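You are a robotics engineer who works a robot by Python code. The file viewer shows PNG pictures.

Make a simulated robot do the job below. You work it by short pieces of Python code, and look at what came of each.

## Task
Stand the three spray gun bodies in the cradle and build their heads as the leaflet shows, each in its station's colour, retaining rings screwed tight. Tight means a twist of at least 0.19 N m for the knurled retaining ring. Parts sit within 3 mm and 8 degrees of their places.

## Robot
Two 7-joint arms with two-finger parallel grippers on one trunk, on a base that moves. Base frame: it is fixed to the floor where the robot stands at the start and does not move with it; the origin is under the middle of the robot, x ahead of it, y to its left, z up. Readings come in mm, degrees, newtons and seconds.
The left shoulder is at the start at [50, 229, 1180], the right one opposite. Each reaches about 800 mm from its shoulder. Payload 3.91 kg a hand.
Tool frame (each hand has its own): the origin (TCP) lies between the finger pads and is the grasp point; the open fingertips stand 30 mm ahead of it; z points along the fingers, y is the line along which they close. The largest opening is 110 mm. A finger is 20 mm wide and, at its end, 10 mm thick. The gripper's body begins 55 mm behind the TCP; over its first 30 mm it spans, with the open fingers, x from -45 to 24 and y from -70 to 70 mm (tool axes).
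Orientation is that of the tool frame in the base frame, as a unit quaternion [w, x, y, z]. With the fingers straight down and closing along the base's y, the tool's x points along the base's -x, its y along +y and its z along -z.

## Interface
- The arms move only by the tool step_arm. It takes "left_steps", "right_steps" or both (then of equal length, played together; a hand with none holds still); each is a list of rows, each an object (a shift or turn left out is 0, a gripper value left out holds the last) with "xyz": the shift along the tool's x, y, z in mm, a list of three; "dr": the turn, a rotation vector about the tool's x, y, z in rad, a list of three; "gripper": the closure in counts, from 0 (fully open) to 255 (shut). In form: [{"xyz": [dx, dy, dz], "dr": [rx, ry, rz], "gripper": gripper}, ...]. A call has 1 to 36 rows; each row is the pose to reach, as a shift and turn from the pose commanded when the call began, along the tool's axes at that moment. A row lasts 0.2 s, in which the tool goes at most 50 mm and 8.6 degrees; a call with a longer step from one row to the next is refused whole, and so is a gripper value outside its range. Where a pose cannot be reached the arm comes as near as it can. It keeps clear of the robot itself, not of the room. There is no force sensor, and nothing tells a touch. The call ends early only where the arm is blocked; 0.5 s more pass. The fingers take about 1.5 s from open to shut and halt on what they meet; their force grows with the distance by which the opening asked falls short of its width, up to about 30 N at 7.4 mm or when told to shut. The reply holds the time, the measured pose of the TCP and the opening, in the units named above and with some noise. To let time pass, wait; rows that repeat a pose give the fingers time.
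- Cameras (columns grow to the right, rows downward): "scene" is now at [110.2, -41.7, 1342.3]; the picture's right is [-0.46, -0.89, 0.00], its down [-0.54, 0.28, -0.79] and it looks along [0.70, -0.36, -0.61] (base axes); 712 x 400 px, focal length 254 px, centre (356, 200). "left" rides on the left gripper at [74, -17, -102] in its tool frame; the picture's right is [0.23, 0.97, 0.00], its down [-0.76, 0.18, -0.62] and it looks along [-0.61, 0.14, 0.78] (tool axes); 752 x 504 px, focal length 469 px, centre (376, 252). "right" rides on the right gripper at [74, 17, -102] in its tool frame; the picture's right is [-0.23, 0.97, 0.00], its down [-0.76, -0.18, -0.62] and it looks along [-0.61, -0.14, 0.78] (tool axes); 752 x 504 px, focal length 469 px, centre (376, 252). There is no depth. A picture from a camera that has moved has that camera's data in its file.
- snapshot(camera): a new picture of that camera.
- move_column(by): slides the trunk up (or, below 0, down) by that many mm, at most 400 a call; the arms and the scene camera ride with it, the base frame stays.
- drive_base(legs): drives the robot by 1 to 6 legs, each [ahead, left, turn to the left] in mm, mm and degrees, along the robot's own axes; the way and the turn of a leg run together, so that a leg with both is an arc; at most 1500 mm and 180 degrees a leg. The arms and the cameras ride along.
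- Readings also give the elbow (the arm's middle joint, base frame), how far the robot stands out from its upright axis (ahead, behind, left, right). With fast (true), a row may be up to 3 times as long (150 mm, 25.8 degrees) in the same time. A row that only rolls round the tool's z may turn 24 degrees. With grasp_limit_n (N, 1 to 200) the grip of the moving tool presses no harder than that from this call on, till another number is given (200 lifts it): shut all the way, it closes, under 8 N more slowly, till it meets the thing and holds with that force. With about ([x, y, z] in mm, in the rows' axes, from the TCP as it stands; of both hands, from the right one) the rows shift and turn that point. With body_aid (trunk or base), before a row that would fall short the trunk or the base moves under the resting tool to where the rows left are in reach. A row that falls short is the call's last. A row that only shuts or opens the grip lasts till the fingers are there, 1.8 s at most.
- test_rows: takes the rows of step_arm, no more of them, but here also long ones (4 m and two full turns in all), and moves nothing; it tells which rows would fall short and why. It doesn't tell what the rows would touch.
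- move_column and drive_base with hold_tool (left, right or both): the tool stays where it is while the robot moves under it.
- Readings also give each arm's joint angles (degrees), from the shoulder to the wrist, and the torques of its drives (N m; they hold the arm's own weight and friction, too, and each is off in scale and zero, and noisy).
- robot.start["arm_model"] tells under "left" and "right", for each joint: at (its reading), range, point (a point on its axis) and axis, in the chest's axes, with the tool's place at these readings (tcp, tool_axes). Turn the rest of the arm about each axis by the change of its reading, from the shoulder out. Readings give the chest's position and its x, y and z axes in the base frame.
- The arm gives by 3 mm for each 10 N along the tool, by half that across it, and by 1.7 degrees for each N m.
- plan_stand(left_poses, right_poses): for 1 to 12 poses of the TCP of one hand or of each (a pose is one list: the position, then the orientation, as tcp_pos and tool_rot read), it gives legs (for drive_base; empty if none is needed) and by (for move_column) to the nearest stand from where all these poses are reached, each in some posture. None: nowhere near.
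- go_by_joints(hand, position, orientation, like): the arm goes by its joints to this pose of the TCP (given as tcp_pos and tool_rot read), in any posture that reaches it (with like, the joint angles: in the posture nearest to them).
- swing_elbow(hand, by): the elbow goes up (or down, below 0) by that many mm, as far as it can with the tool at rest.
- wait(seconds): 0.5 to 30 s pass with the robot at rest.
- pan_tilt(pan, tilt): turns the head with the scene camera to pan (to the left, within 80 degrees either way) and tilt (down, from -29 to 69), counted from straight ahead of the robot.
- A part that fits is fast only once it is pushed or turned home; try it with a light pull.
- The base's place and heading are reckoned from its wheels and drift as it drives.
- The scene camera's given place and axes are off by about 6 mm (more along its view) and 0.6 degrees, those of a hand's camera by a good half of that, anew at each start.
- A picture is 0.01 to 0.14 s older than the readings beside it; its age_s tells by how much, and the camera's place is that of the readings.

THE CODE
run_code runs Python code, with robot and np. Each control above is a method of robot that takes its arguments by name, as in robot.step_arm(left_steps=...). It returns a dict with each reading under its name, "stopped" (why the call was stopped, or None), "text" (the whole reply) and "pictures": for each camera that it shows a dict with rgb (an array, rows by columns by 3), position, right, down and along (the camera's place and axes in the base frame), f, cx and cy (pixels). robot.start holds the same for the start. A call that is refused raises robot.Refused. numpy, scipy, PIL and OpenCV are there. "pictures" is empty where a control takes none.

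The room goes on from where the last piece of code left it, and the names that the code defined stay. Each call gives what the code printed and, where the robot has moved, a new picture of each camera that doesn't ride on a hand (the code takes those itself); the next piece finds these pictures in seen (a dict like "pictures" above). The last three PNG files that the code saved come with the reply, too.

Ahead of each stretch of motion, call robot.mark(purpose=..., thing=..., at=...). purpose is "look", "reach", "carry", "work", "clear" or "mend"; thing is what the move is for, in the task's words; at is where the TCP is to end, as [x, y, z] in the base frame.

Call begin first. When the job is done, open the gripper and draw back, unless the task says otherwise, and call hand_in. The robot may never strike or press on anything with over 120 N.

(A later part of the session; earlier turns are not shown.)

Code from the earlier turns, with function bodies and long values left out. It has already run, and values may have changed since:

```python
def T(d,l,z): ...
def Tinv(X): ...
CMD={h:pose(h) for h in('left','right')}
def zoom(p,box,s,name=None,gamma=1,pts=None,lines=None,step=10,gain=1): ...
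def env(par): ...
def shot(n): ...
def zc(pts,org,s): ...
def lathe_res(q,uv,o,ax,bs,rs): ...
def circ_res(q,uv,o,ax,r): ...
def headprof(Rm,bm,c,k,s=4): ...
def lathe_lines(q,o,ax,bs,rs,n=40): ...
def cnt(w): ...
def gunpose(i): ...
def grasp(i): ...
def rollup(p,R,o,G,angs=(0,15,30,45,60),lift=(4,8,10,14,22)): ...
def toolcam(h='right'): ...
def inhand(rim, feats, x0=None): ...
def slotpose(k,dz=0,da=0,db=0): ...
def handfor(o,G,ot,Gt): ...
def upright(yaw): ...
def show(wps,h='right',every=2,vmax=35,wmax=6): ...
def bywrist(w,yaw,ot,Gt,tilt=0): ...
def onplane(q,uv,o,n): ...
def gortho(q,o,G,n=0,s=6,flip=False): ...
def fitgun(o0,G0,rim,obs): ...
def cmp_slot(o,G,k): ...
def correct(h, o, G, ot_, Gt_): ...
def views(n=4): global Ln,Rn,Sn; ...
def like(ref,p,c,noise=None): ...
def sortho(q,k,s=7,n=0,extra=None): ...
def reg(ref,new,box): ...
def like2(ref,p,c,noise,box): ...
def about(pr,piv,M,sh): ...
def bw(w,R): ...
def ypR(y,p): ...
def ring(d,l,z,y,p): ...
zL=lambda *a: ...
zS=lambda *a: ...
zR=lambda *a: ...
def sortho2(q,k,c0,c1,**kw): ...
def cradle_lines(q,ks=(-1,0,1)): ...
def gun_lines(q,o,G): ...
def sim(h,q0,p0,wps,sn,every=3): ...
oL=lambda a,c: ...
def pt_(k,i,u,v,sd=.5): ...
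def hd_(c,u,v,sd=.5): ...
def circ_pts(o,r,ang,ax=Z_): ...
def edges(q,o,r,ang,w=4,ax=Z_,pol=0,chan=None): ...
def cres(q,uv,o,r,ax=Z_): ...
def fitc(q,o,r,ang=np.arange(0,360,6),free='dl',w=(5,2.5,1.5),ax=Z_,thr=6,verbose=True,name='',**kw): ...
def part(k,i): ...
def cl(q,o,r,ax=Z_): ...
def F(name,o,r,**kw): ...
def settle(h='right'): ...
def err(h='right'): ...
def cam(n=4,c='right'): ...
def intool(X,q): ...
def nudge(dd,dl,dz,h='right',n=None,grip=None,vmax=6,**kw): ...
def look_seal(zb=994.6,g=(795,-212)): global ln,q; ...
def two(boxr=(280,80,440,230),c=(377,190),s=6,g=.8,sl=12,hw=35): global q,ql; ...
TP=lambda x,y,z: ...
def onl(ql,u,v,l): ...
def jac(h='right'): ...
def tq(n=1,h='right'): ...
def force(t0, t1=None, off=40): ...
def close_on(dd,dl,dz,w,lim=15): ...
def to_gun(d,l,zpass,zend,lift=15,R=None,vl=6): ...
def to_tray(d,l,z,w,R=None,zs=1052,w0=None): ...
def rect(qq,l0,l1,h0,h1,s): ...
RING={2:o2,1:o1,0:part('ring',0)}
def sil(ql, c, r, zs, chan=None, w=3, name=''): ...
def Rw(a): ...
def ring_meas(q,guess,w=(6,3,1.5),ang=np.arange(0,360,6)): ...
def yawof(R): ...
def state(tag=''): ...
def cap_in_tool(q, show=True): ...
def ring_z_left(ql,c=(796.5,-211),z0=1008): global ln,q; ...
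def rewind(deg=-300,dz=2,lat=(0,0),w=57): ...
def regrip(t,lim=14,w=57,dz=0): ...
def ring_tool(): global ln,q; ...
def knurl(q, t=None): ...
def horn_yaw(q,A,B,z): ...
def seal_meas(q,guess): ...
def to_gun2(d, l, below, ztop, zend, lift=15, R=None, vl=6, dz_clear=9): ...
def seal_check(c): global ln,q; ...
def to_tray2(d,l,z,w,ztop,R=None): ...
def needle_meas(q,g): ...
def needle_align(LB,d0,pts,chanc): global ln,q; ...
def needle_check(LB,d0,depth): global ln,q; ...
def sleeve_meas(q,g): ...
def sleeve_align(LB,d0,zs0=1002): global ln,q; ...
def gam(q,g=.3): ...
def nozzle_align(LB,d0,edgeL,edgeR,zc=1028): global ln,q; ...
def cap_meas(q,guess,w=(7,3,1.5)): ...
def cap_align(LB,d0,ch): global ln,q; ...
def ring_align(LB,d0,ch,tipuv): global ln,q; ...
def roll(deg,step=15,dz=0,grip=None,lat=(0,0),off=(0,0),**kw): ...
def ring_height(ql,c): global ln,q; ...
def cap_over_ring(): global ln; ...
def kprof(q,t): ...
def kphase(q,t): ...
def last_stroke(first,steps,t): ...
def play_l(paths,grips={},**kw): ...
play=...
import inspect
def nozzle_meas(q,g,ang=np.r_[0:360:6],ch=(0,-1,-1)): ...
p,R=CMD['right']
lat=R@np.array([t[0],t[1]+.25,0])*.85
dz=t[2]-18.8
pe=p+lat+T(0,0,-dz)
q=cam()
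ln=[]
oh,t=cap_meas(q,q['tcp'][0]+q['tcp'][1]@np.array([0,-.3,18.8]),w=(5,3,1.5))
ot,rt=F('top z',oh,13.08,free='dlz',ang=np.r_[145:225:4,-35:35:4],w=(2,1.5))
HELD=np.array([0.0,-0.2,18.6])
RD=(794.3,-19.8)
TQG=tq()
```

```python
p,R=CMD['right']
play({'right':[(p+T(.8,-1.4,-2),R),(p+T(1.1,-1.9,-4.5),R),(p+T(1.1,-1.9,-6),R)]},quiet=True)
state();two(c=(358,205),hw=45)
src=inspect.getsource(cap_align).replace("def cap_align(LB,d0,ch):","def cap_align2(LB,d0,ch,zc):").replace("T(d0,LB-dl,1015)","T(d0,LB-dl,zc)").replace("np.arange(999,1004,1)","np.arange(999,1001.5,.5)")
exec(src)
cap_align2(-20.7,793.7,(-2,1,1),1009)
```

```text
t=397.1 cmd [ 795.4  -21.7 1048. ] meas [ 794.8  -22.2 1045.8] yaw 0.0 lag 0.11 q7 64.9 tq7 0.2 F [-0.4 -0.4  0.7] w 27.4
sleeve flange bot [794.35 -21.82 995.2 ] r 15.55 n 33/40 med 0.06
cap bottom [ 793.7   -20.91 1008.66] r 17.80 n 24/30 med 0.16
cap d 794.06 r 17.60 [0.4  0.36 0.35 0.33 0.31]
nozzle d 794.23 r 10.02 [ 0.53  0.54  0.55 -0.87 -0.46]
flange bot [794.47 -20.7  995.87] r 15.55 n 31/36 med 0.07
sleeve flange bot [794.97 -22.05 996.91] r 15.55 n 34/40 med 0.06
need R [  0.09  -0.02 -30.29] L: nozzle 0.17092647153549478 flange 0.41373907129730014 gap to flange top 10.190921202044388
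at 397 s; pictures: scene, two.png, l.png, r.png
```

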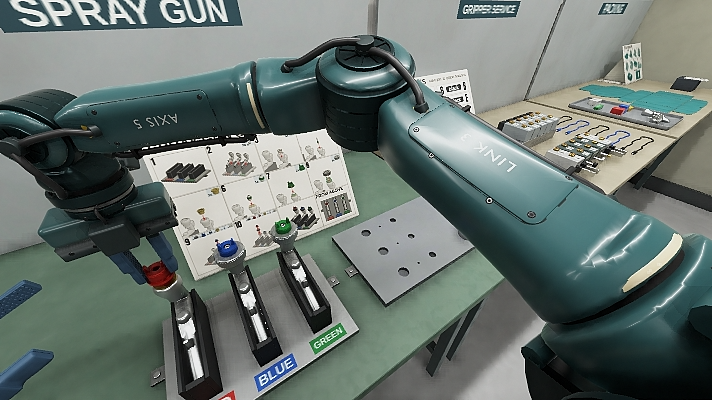

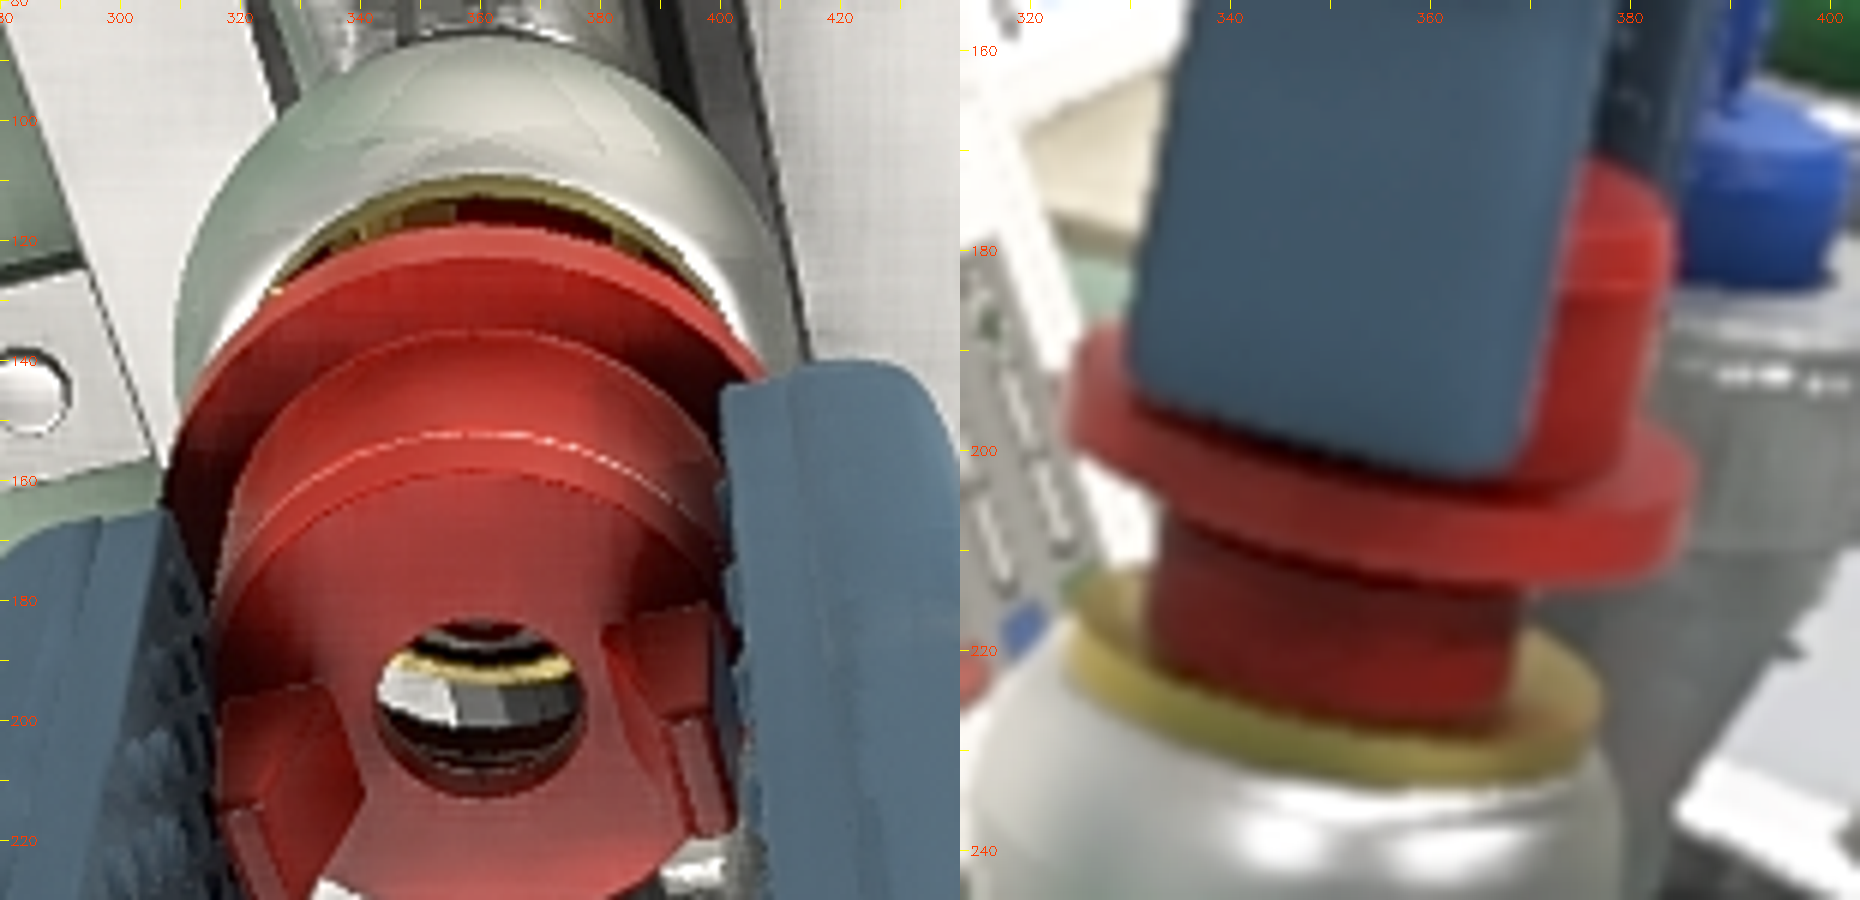

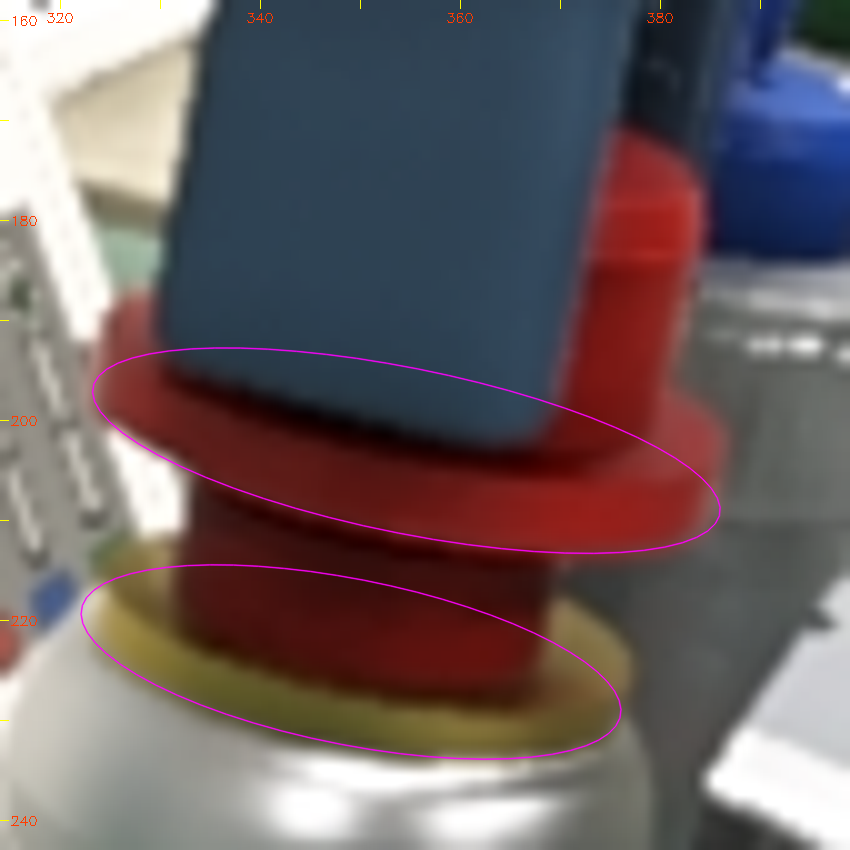

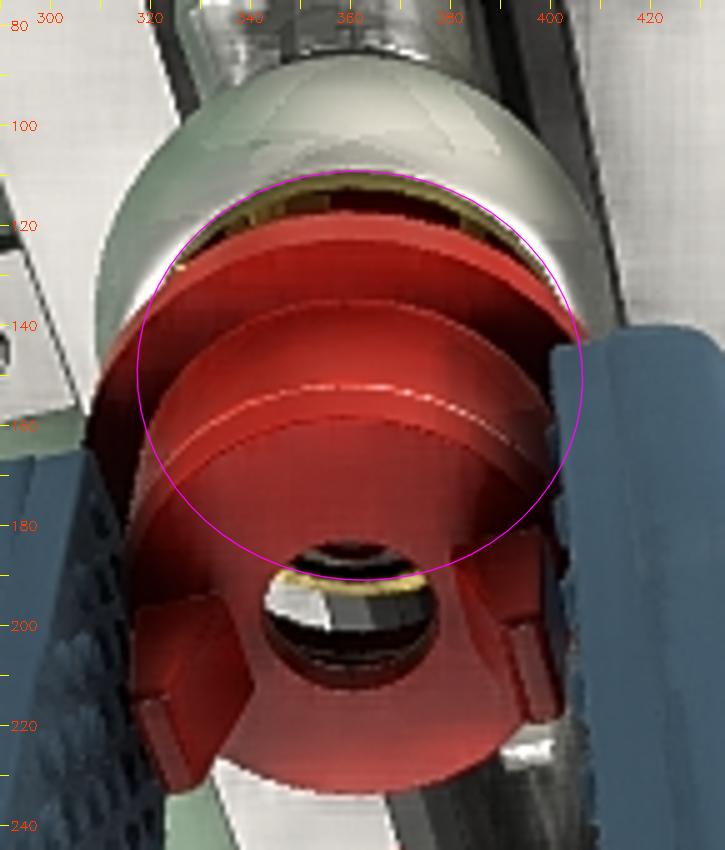

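```python
p,R=CMD['right']
play({'right':[(p+T(0,.2,-2),R),(p+T(0,.4,-4.5),R),(p+T(0,.4,-6.5),R)]},quiet=True)
state();f=force(TQG,off=35)
if f[2]<6:
    p,R=CMD['right']
    play({'right':[(p+T(0,0,-2.5),R),(p+T(0,0,-4.2),R),(p+T(0,0,-5.2),R)]},quiet=True)
    state()
two(c=(355,212),hw=42)
```

```text
t=398.1 cmd [ 795.4  -21.3 1041.5] meas [ 793.6  -22.8 1038.6] yaw 0.0 lag 0.11 q7 65.0 tq7 0.17 F [-0.4 -0.5  0.8] w 27.4
 t=398.8 cmd [ 795.4  -21.3 1036.3] meas [ 794.3  -22.4 1035.5] yaw 0.0 lag 0.11 q7 65.1 tq7 0.18 F [-0.6 -0.7  4.7] w 27.4
at 399 s; pictures: scene, two.png
```

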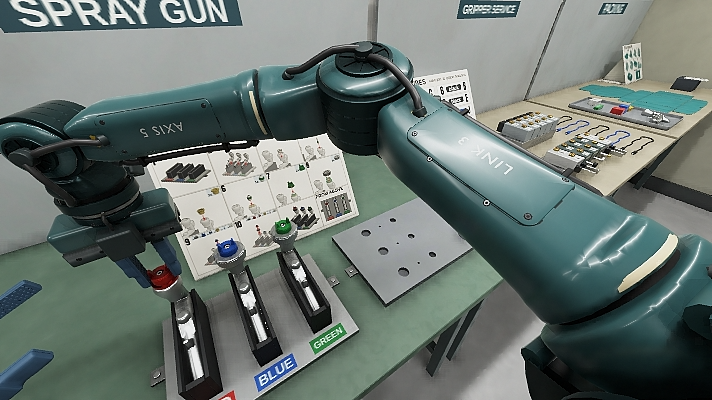

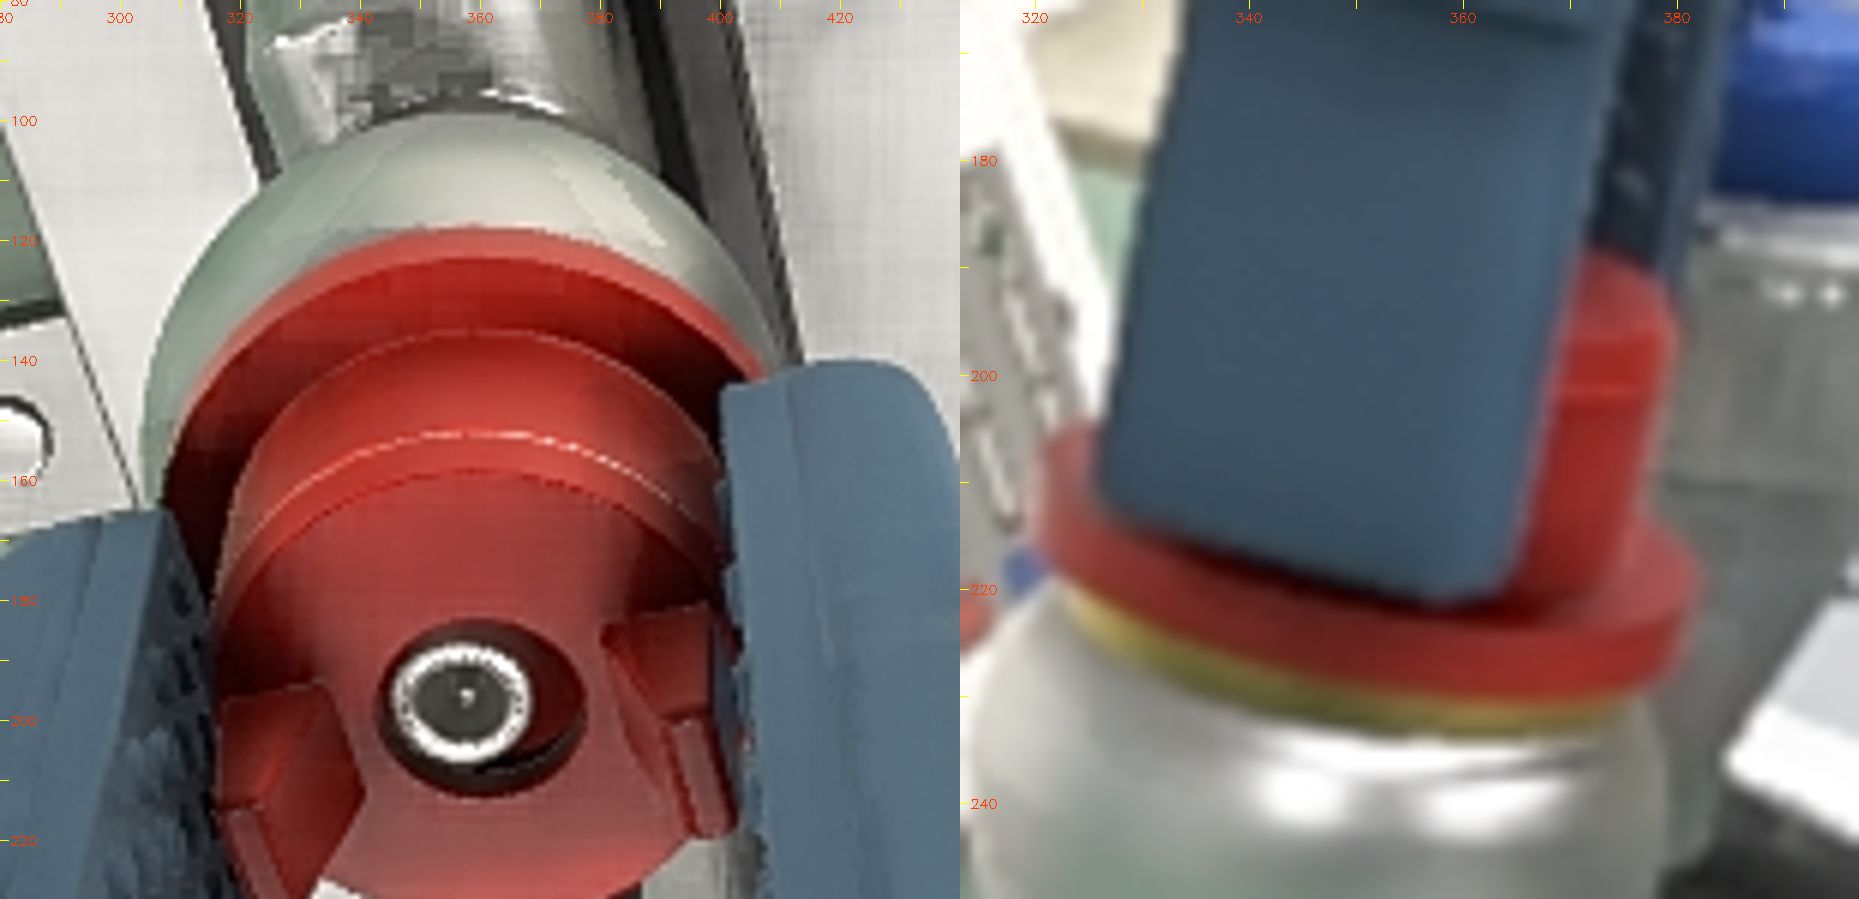

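```python
p,R=CMD['right']
robot.mark(purpose='clear',thing='red air cap',at=list(np.round(p+T(0,.6,2.5),1)))
play({'right':[(p+T(0,.6,.8),R),(p+T(0,.6,1.4),R),(p+T(0,.6,2.5),R)]},{'right':[None,cnt(40),cnt(40)]},quiet=True)
state();two(c=(355,212),hw=42)
print(RING)
```

```text
t=399.9 cmd [ 795.4  -20.7 1038.8] meas [ 795.3  -22.6 1036.4] yaw 0.0 lag 0.11 q7 65.1 tq7 0.22 F [0.5 0.2 0.2] w 40.3
{2: array([ 576.96, -853.69,  881.4 ]), 1: array([ 496.27, -847.11,  881.4 ]), 0: array([ 431.48, -816.13,  881.4 ])}
at 400 s; pictures: scene, two.png
```

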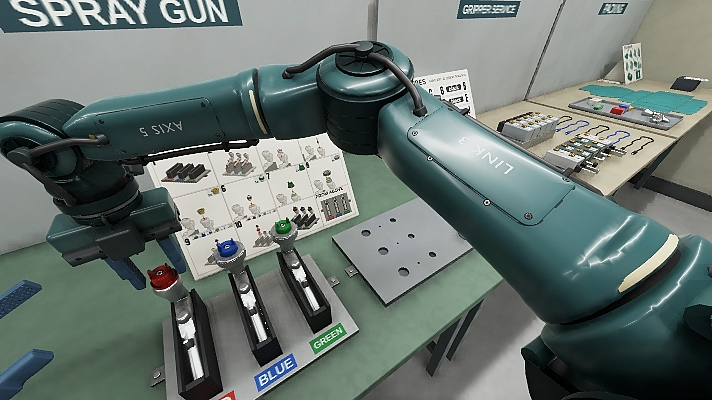

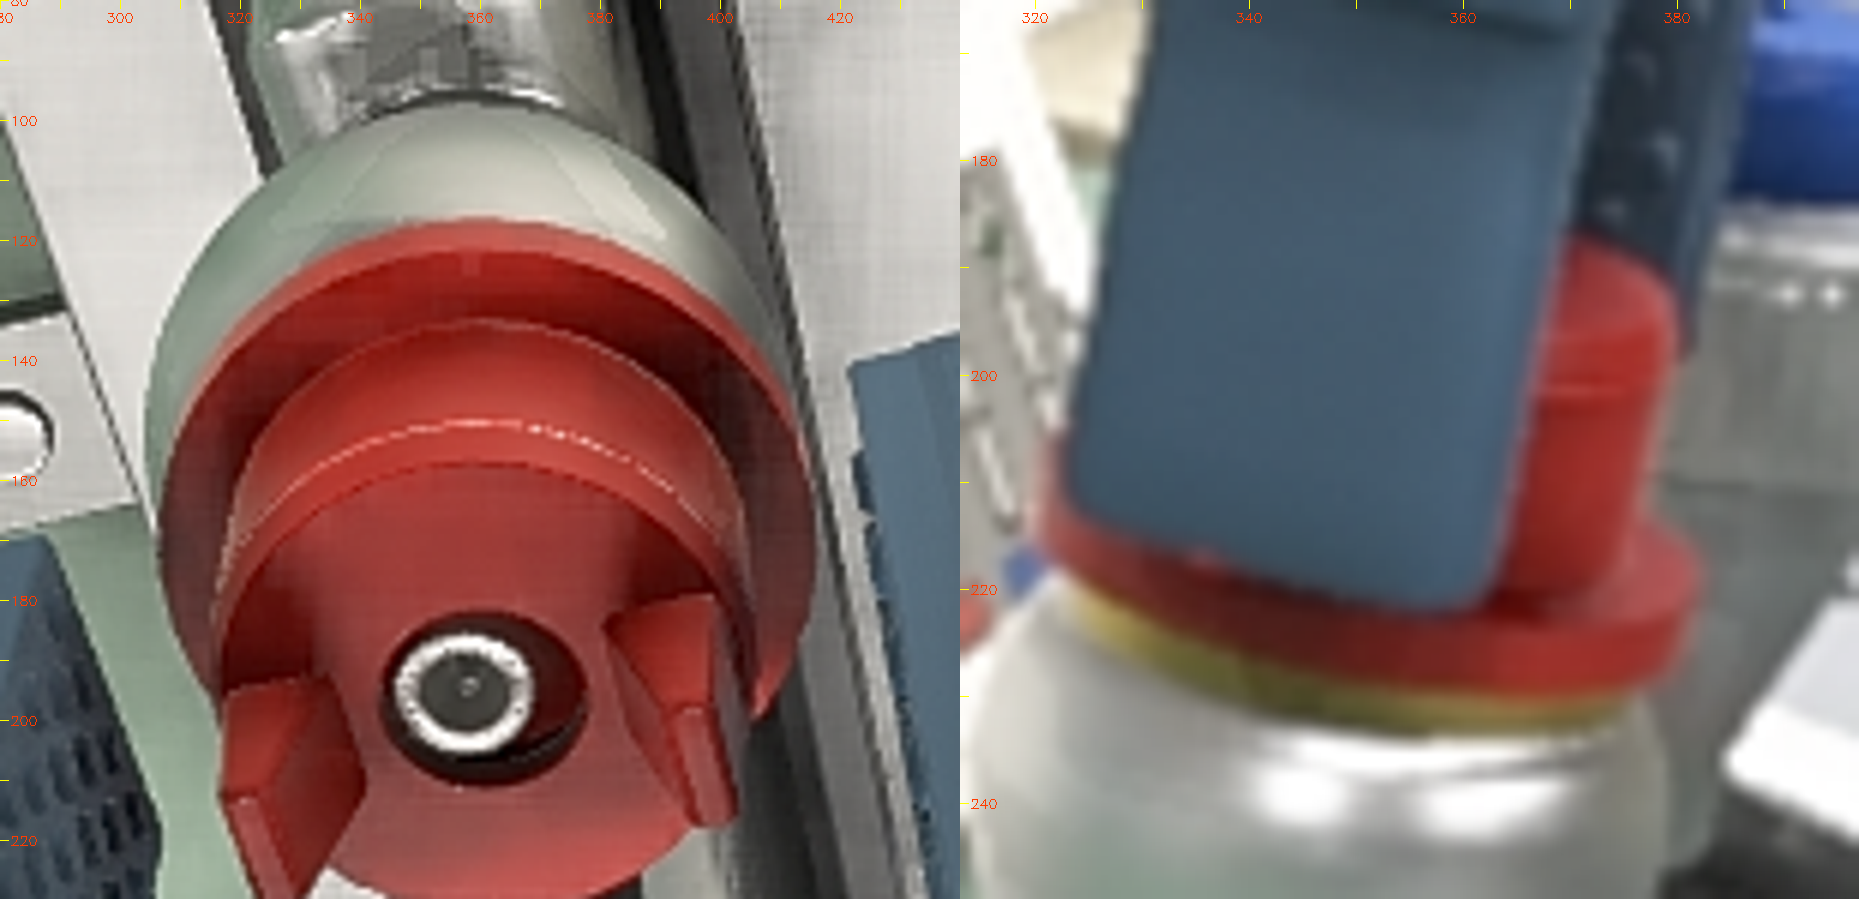

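```python
c=Tinv(RING[0]);print(c)
robot.mark(purpose='reach',thing='retaining ring for the red gun',at=list(np.round(T(c[0],c[1],898.4),1)))
to_tray2(c[0]+.5,c[1]+.6,916,57,1026,R=Rw(-90))
settle();state()
q=cam();ln=[]
oh,t=ring_meas(q,RING[0],w=(10,5,2.5,1.5))
zoom(q,(270,80,460,260),5,'r.png',lines=ln)
```

```text
[ 673.68 -631.19  881.4 ]
 t=405.6 cmd [ 674.2 -630.6  916. ] meas [ 673.5 -631.5  914. ] yaw -90.0 lag 0.20 q7 -88.2 tq7 0.17 F [-0.1 -1.5  1.9] w 57.3
ring hole [ 673.43 -630.79  881.4 ] r 14.48 n 60/60 med 0.04
ring hole [ 673.41 -630.87  881.23] r 14.48 n 60/60 med 0.04
in tool [ 0.67 -0.09 32.77]
at 406 s; pictures: scene, r.png
```

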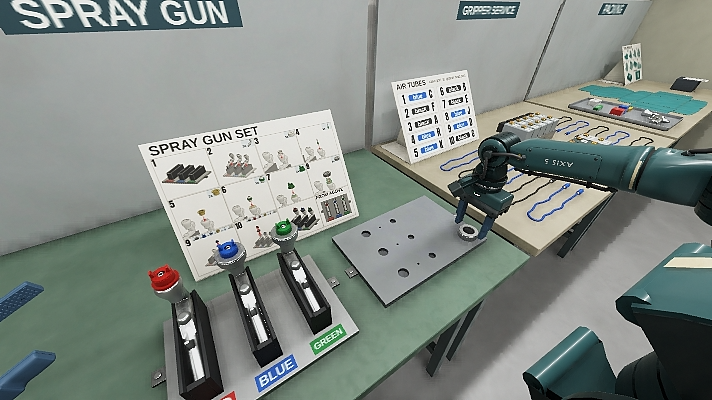

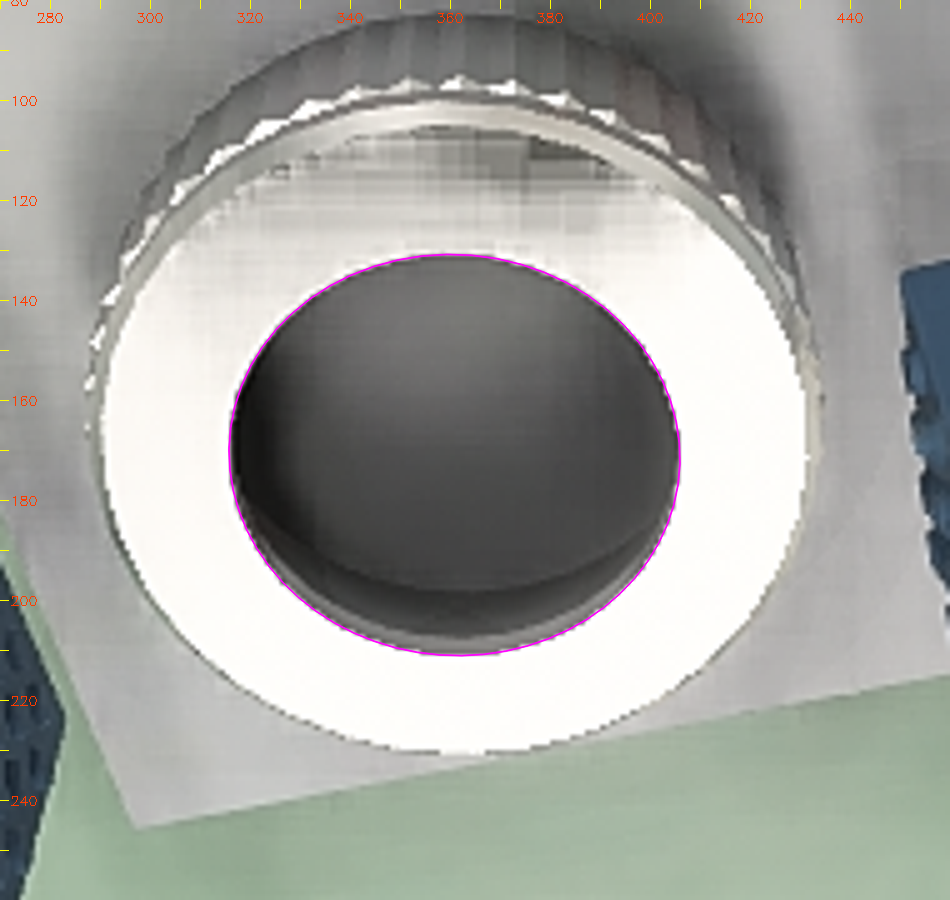

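```python
p,R=CMD['right'];lat=R@np.array([t[0],t[1]+.25,0])*.7;dz=t[2]-17
play({'right':[(p+lat*.7+T(0,0,-5),R),(p+lat+T(0,0,-11),R),(p+lat+T(0,0,-dz+1.5),R),(p+lat+T(0,0,-dz),R)]},quiet=True)
q=cam();ln=[]
oh,t=ring_meas(q,oh)
state()
if abs(t[2]-17)<1.6 and np.hypot(t[0],t[1])<3:
    regrip(np.array(t)*.8,lim=18,dz=-(t[2]-17)*.7)
    q=cam();ln=[]
    oh,t=ring_meas(q,oh);HELD=np.array(t);state()
zoom(q,(270,100,460,280),5,'r.png',lines=ln)
```

```text
ring hole [ 672.2  -632.44  881.23] r 14.48 n 58/60 med 0.13
ring hole [ 672.41 -631.74  882.47] r 14.48 n 60/60 med 0.04
in tool [ 0.85 -0.18 16.73]
 t=406.7 cmd [ 674.3 -630.1  900.2] meas [ 672.6 -632.6  899.2] yaw -90.0 lag 0.20 q7 -88.2 tq7 0.19 F [-0.9 -1.7  4. ] w 57.3
ring hole [ 674.93 -630.5   882.47] r 14.48 n 60/60 med 0.05
ring hole [ 674.86 -630.73  882.09] r 14.48 n 60/60 med 0.04
in tool [-0.38 -0.24 17.31]
 t=407.6 cmd [ 674.4 -629.4  900.4] meas [ 675.1 -630.4  899.4] yaw -90.0 lag 0.04 q7 -87.9 tq7 0.15 F [-0.3 -1.5  1.8] w 46.3
at 408 s; pictures: scene, r.png
```

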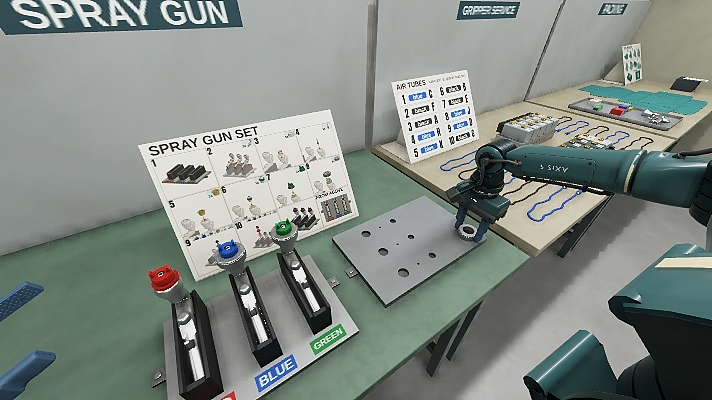

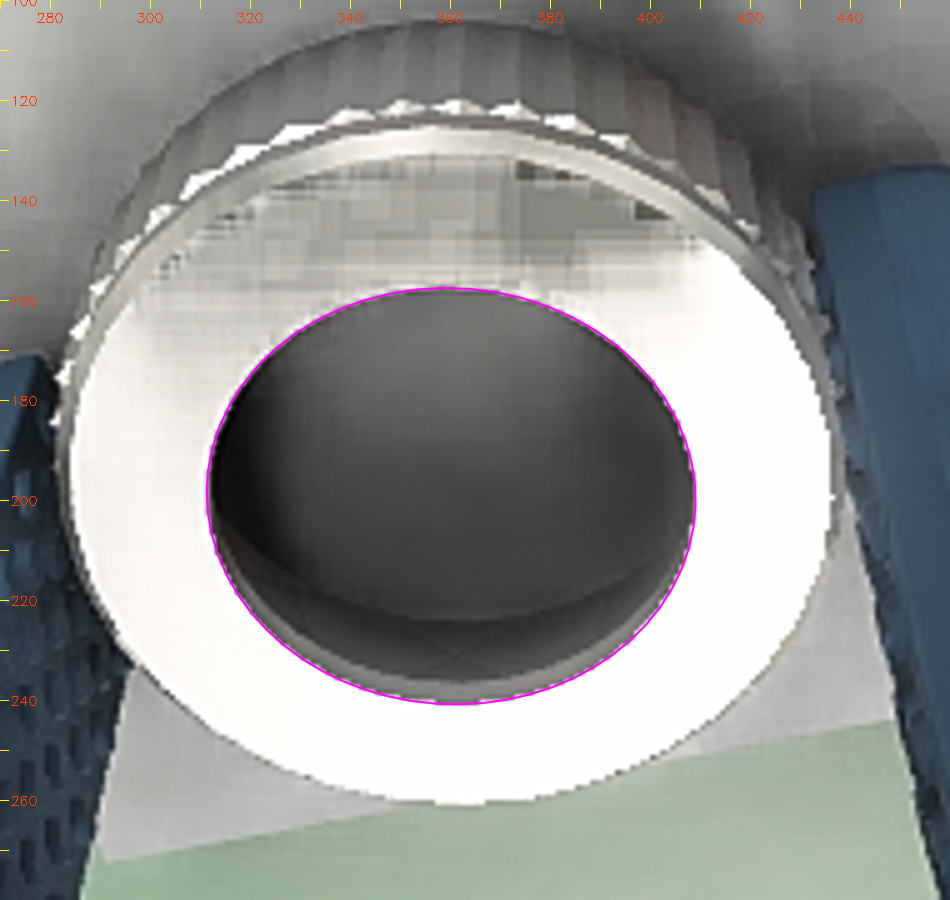

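```python
d=795.5+HELD[0];l=-20.4
robot.mark(purpose='carry',thing='retaining ring onto the red gun',at=list(np.round(T(d,l,1026),1)))
to_gun2(d,l,34,1026,1047,lift=8,vl=8,R=Rw(-180))
settle();TQG=tq();state()
two(boxr=(280,110,440,260),c=(358,195),hw=55)
```

```text
t=413.2 cmd [ 795.1  -20.4 1047. ] meas [ 793.6  -21.3 1045.7] yaw -180.0 lag -0.11 q7 -112.6 tq7 0.19 F [0. 0. 0.] w 46.3
at 413 s; pictures: scene, two.png
```

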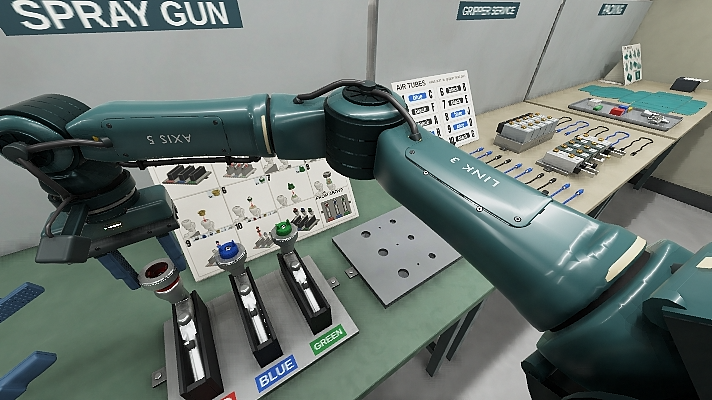

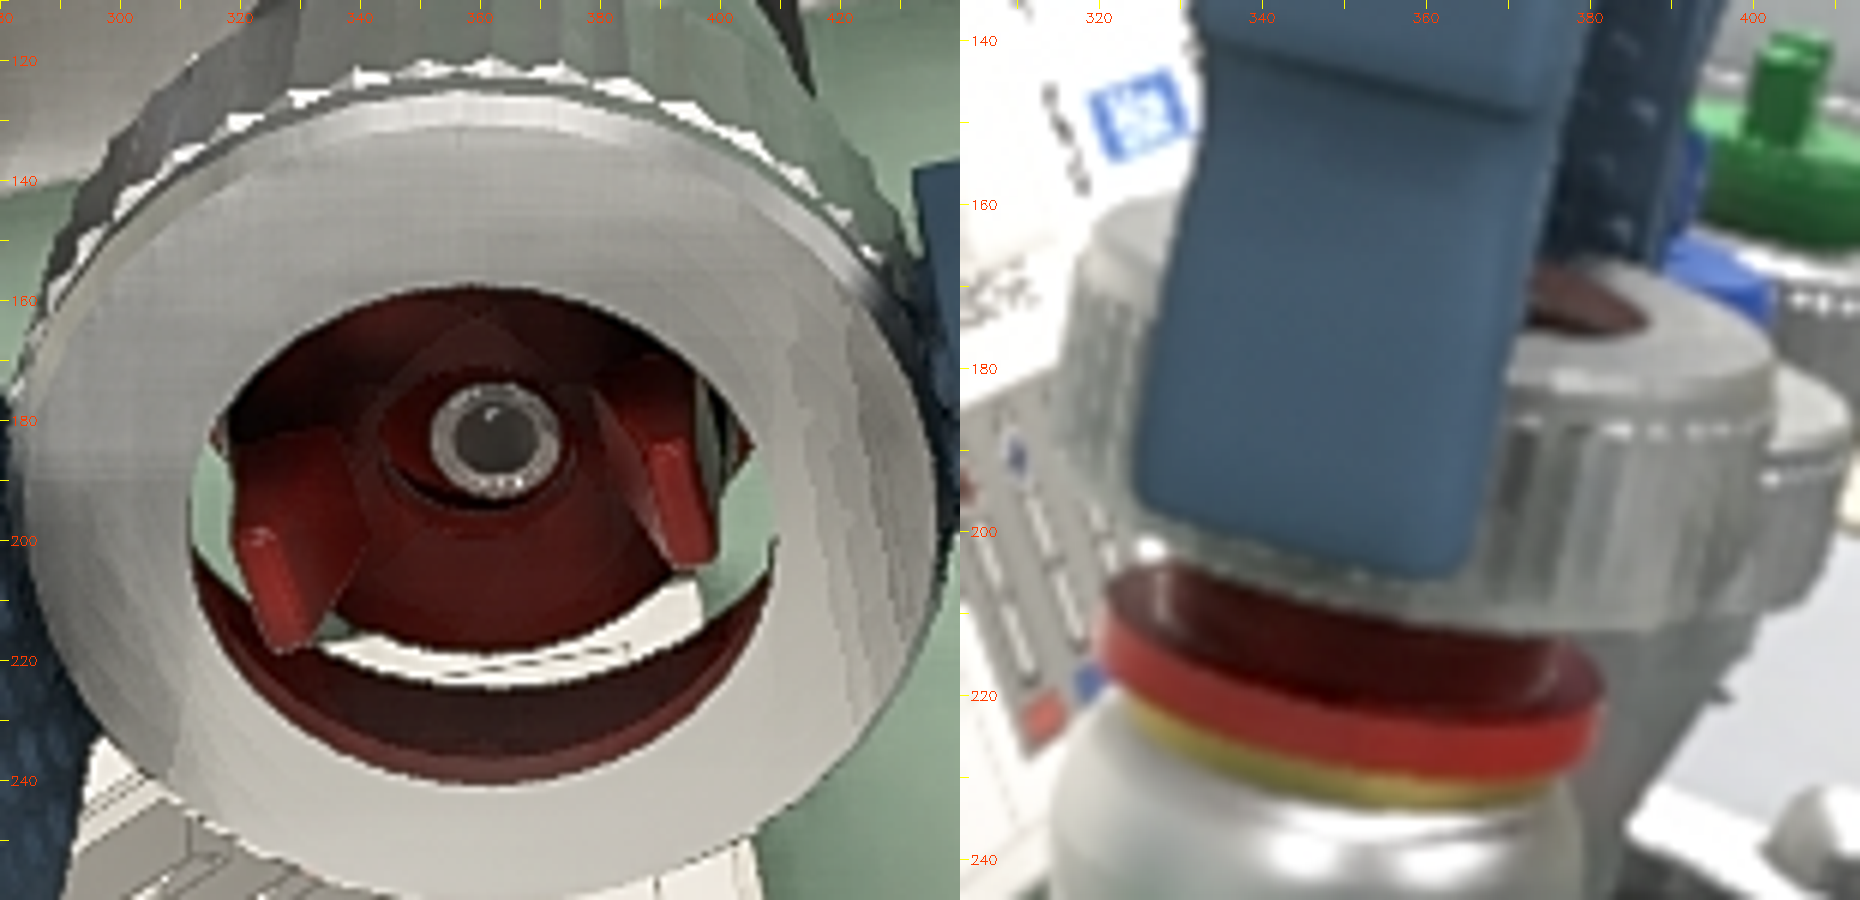

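```python
ring_align(-20.7,793.7,(-2,1,1),(362.3,183))
```

```text
ring d 793.40 r 23.93 [ 1.71  1.   -0.35 -0.35 -0.36 -0.26]
cap flange d 794.30 r 17.65 [0.58 0.59 0.65 0.62 0.6 ]
head d 794.14 r 18.92 [ 0.35  0.44 -0.37  0.46  1.1 ]
cap bottom [794.3  -20.7  998.44] r 17.80 n 32/40 med 0.12
ring bottom [ 793.4   -20.7  1010.87] r 23.30 n 17/23 med 0.13
nozzle tip [ 794.29  -21.08 1017.15] r 3.45 n 59/60 med 0.05
cap top [ 794.66  -22.18 1017.15] r 13.08 n 21/21 med 0.04
gap top 11.233014520171583 need R tip [  0.31   0.43 -11.23] cap [  0.69  -0.68 -11.23] L: cap 0.9020468995122428 head 0.7436091516344732 ring bottom over cap bottom 12.433014520171582
at 413 s; pictures: l.png, r.png
```

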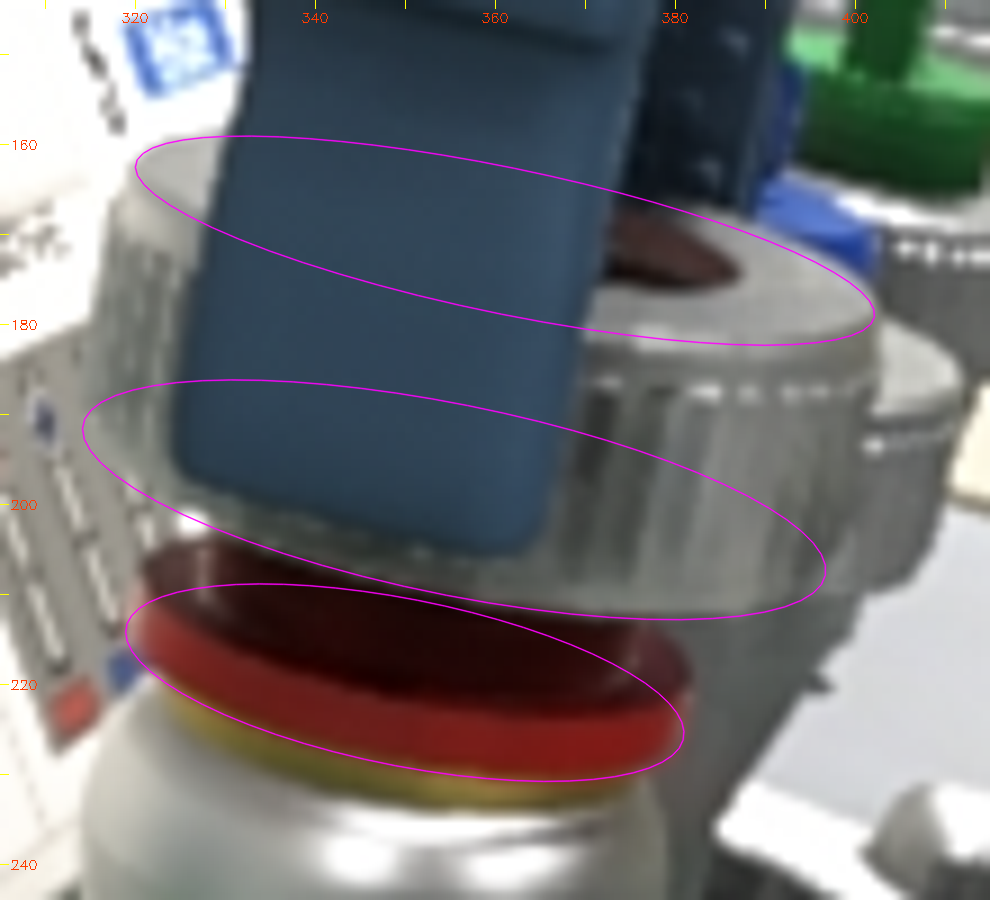

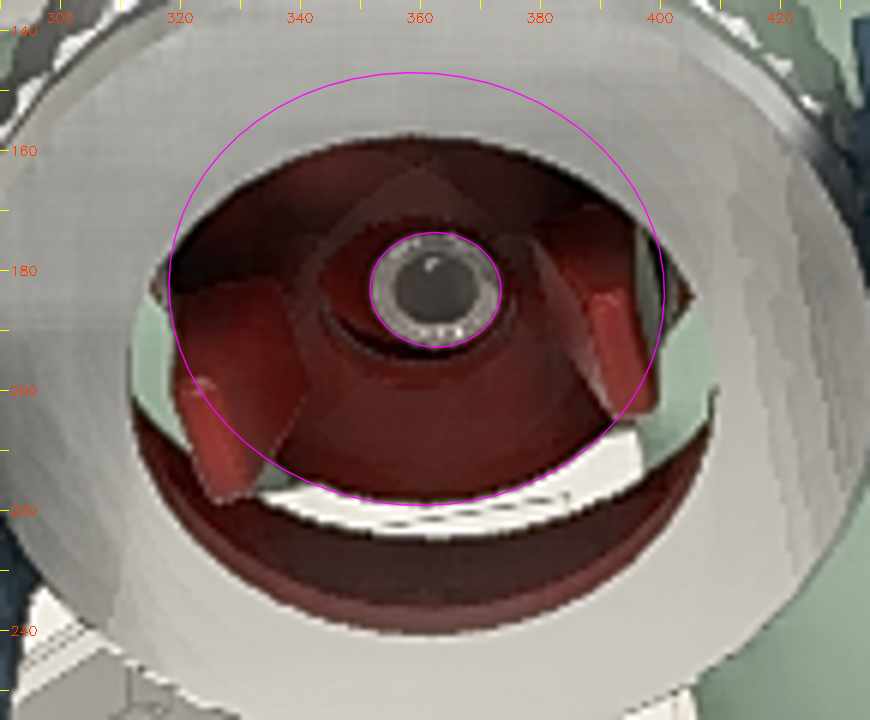

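```python
p,R=CMD['right']
play({'right':[(p+T(.4,0,-3),R),(p+T(.4,0,-7),R),(p+T(.4,0,-10.5),R),(p+T(.4,0,-13),R),(p+T(.4,0,-15),R)]},quiet=True)
state();f=force(TQG,off=25)
if f[2]<6:
    p,R=CMD['right']
    play({'right':[(p+T(0,0,-2),R),(p+T(0,0,-3.6),R),(p+T(0,0,-4.7),R)]},quiet=True)
    state()
two(boxr=(280,110,440,260),c=(355,210),hw=55)
```

```text
t=414.5 cmd [ 795.5  -20.4 1032. ] meas [ 794.5  -22.5 1030.2] yaw -180.0 lag -0.11 q7 -112.5 tq7 0.16 F [-0.4 -0.3  1.2] w 46.3
 t=415.3 cmd [ 795.5  -20.4 1027.3] meas [ 794.5  -20.7 1028.4] yaw -180.0 lag -0.11 q7 -112.6 tq7 0.23 F [-0.7 -1.1  7.5] w 46.3
at 415 s; pictures: scene, two.png
```

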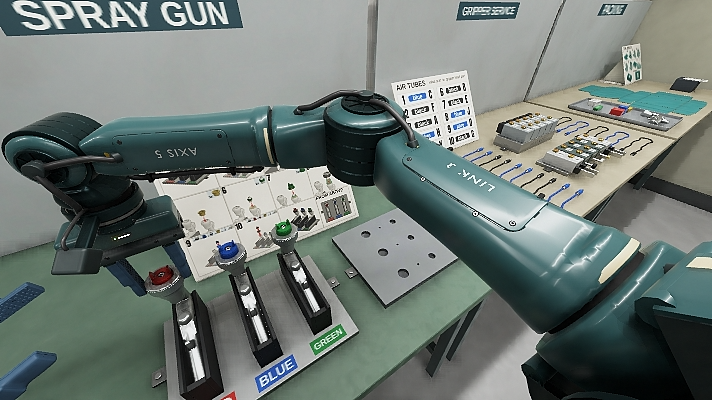

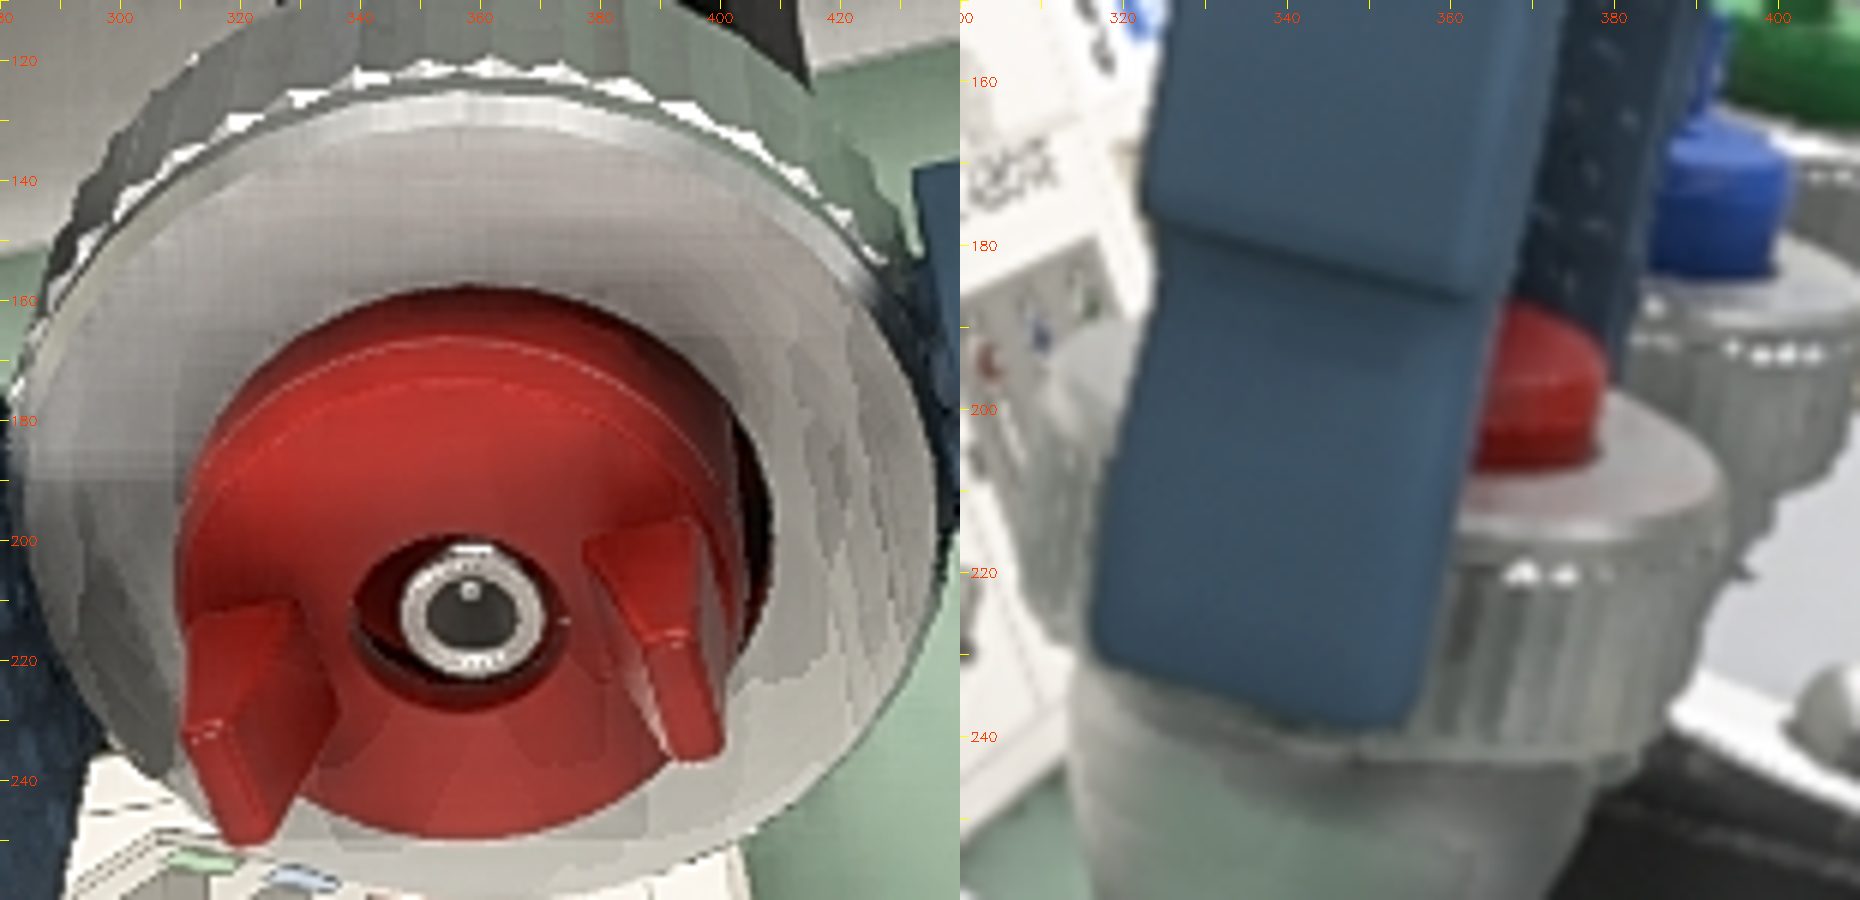

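```python
try: cap_over_ring()
except Exception as e: print(e)
robot.mark(purpose='work',thing='screw the retaining ring of the red gun',at=list(np.round(CMD['right'][0]+T(0,0,-4),1)))
roll(265,17,-.3,off=(HELD[0],0),lat=(0,-.3))
state()
two(boxr=(280,110,440,260),c=(355,210),hw=55)
```

```text
ring hole [ 794.    -20.66 1012.9 ] r 14.48 n 29/34 med 0.03
ring hole [ 793.94  -20.63 1013.05] r 14.48 n 29/34 med 0.04
in tool [ 0.62 -0.04 15.34]
cap top [ 793.94  -20.63 1019.3 ] r 13.08 n 13/24 med 0.18
cap top above ring top 6.249275276342132
 t=419.0 cmd [ 795.9  -21.1 1027. ] meas [ 795.2  -22.2 1028.1] yaw 85.0 lag 0.03 q7 148.8 tq7 0.27 F [-3.1  0.5  5.1] w 46.3
at 419 s; pictures: scene, two.png
```

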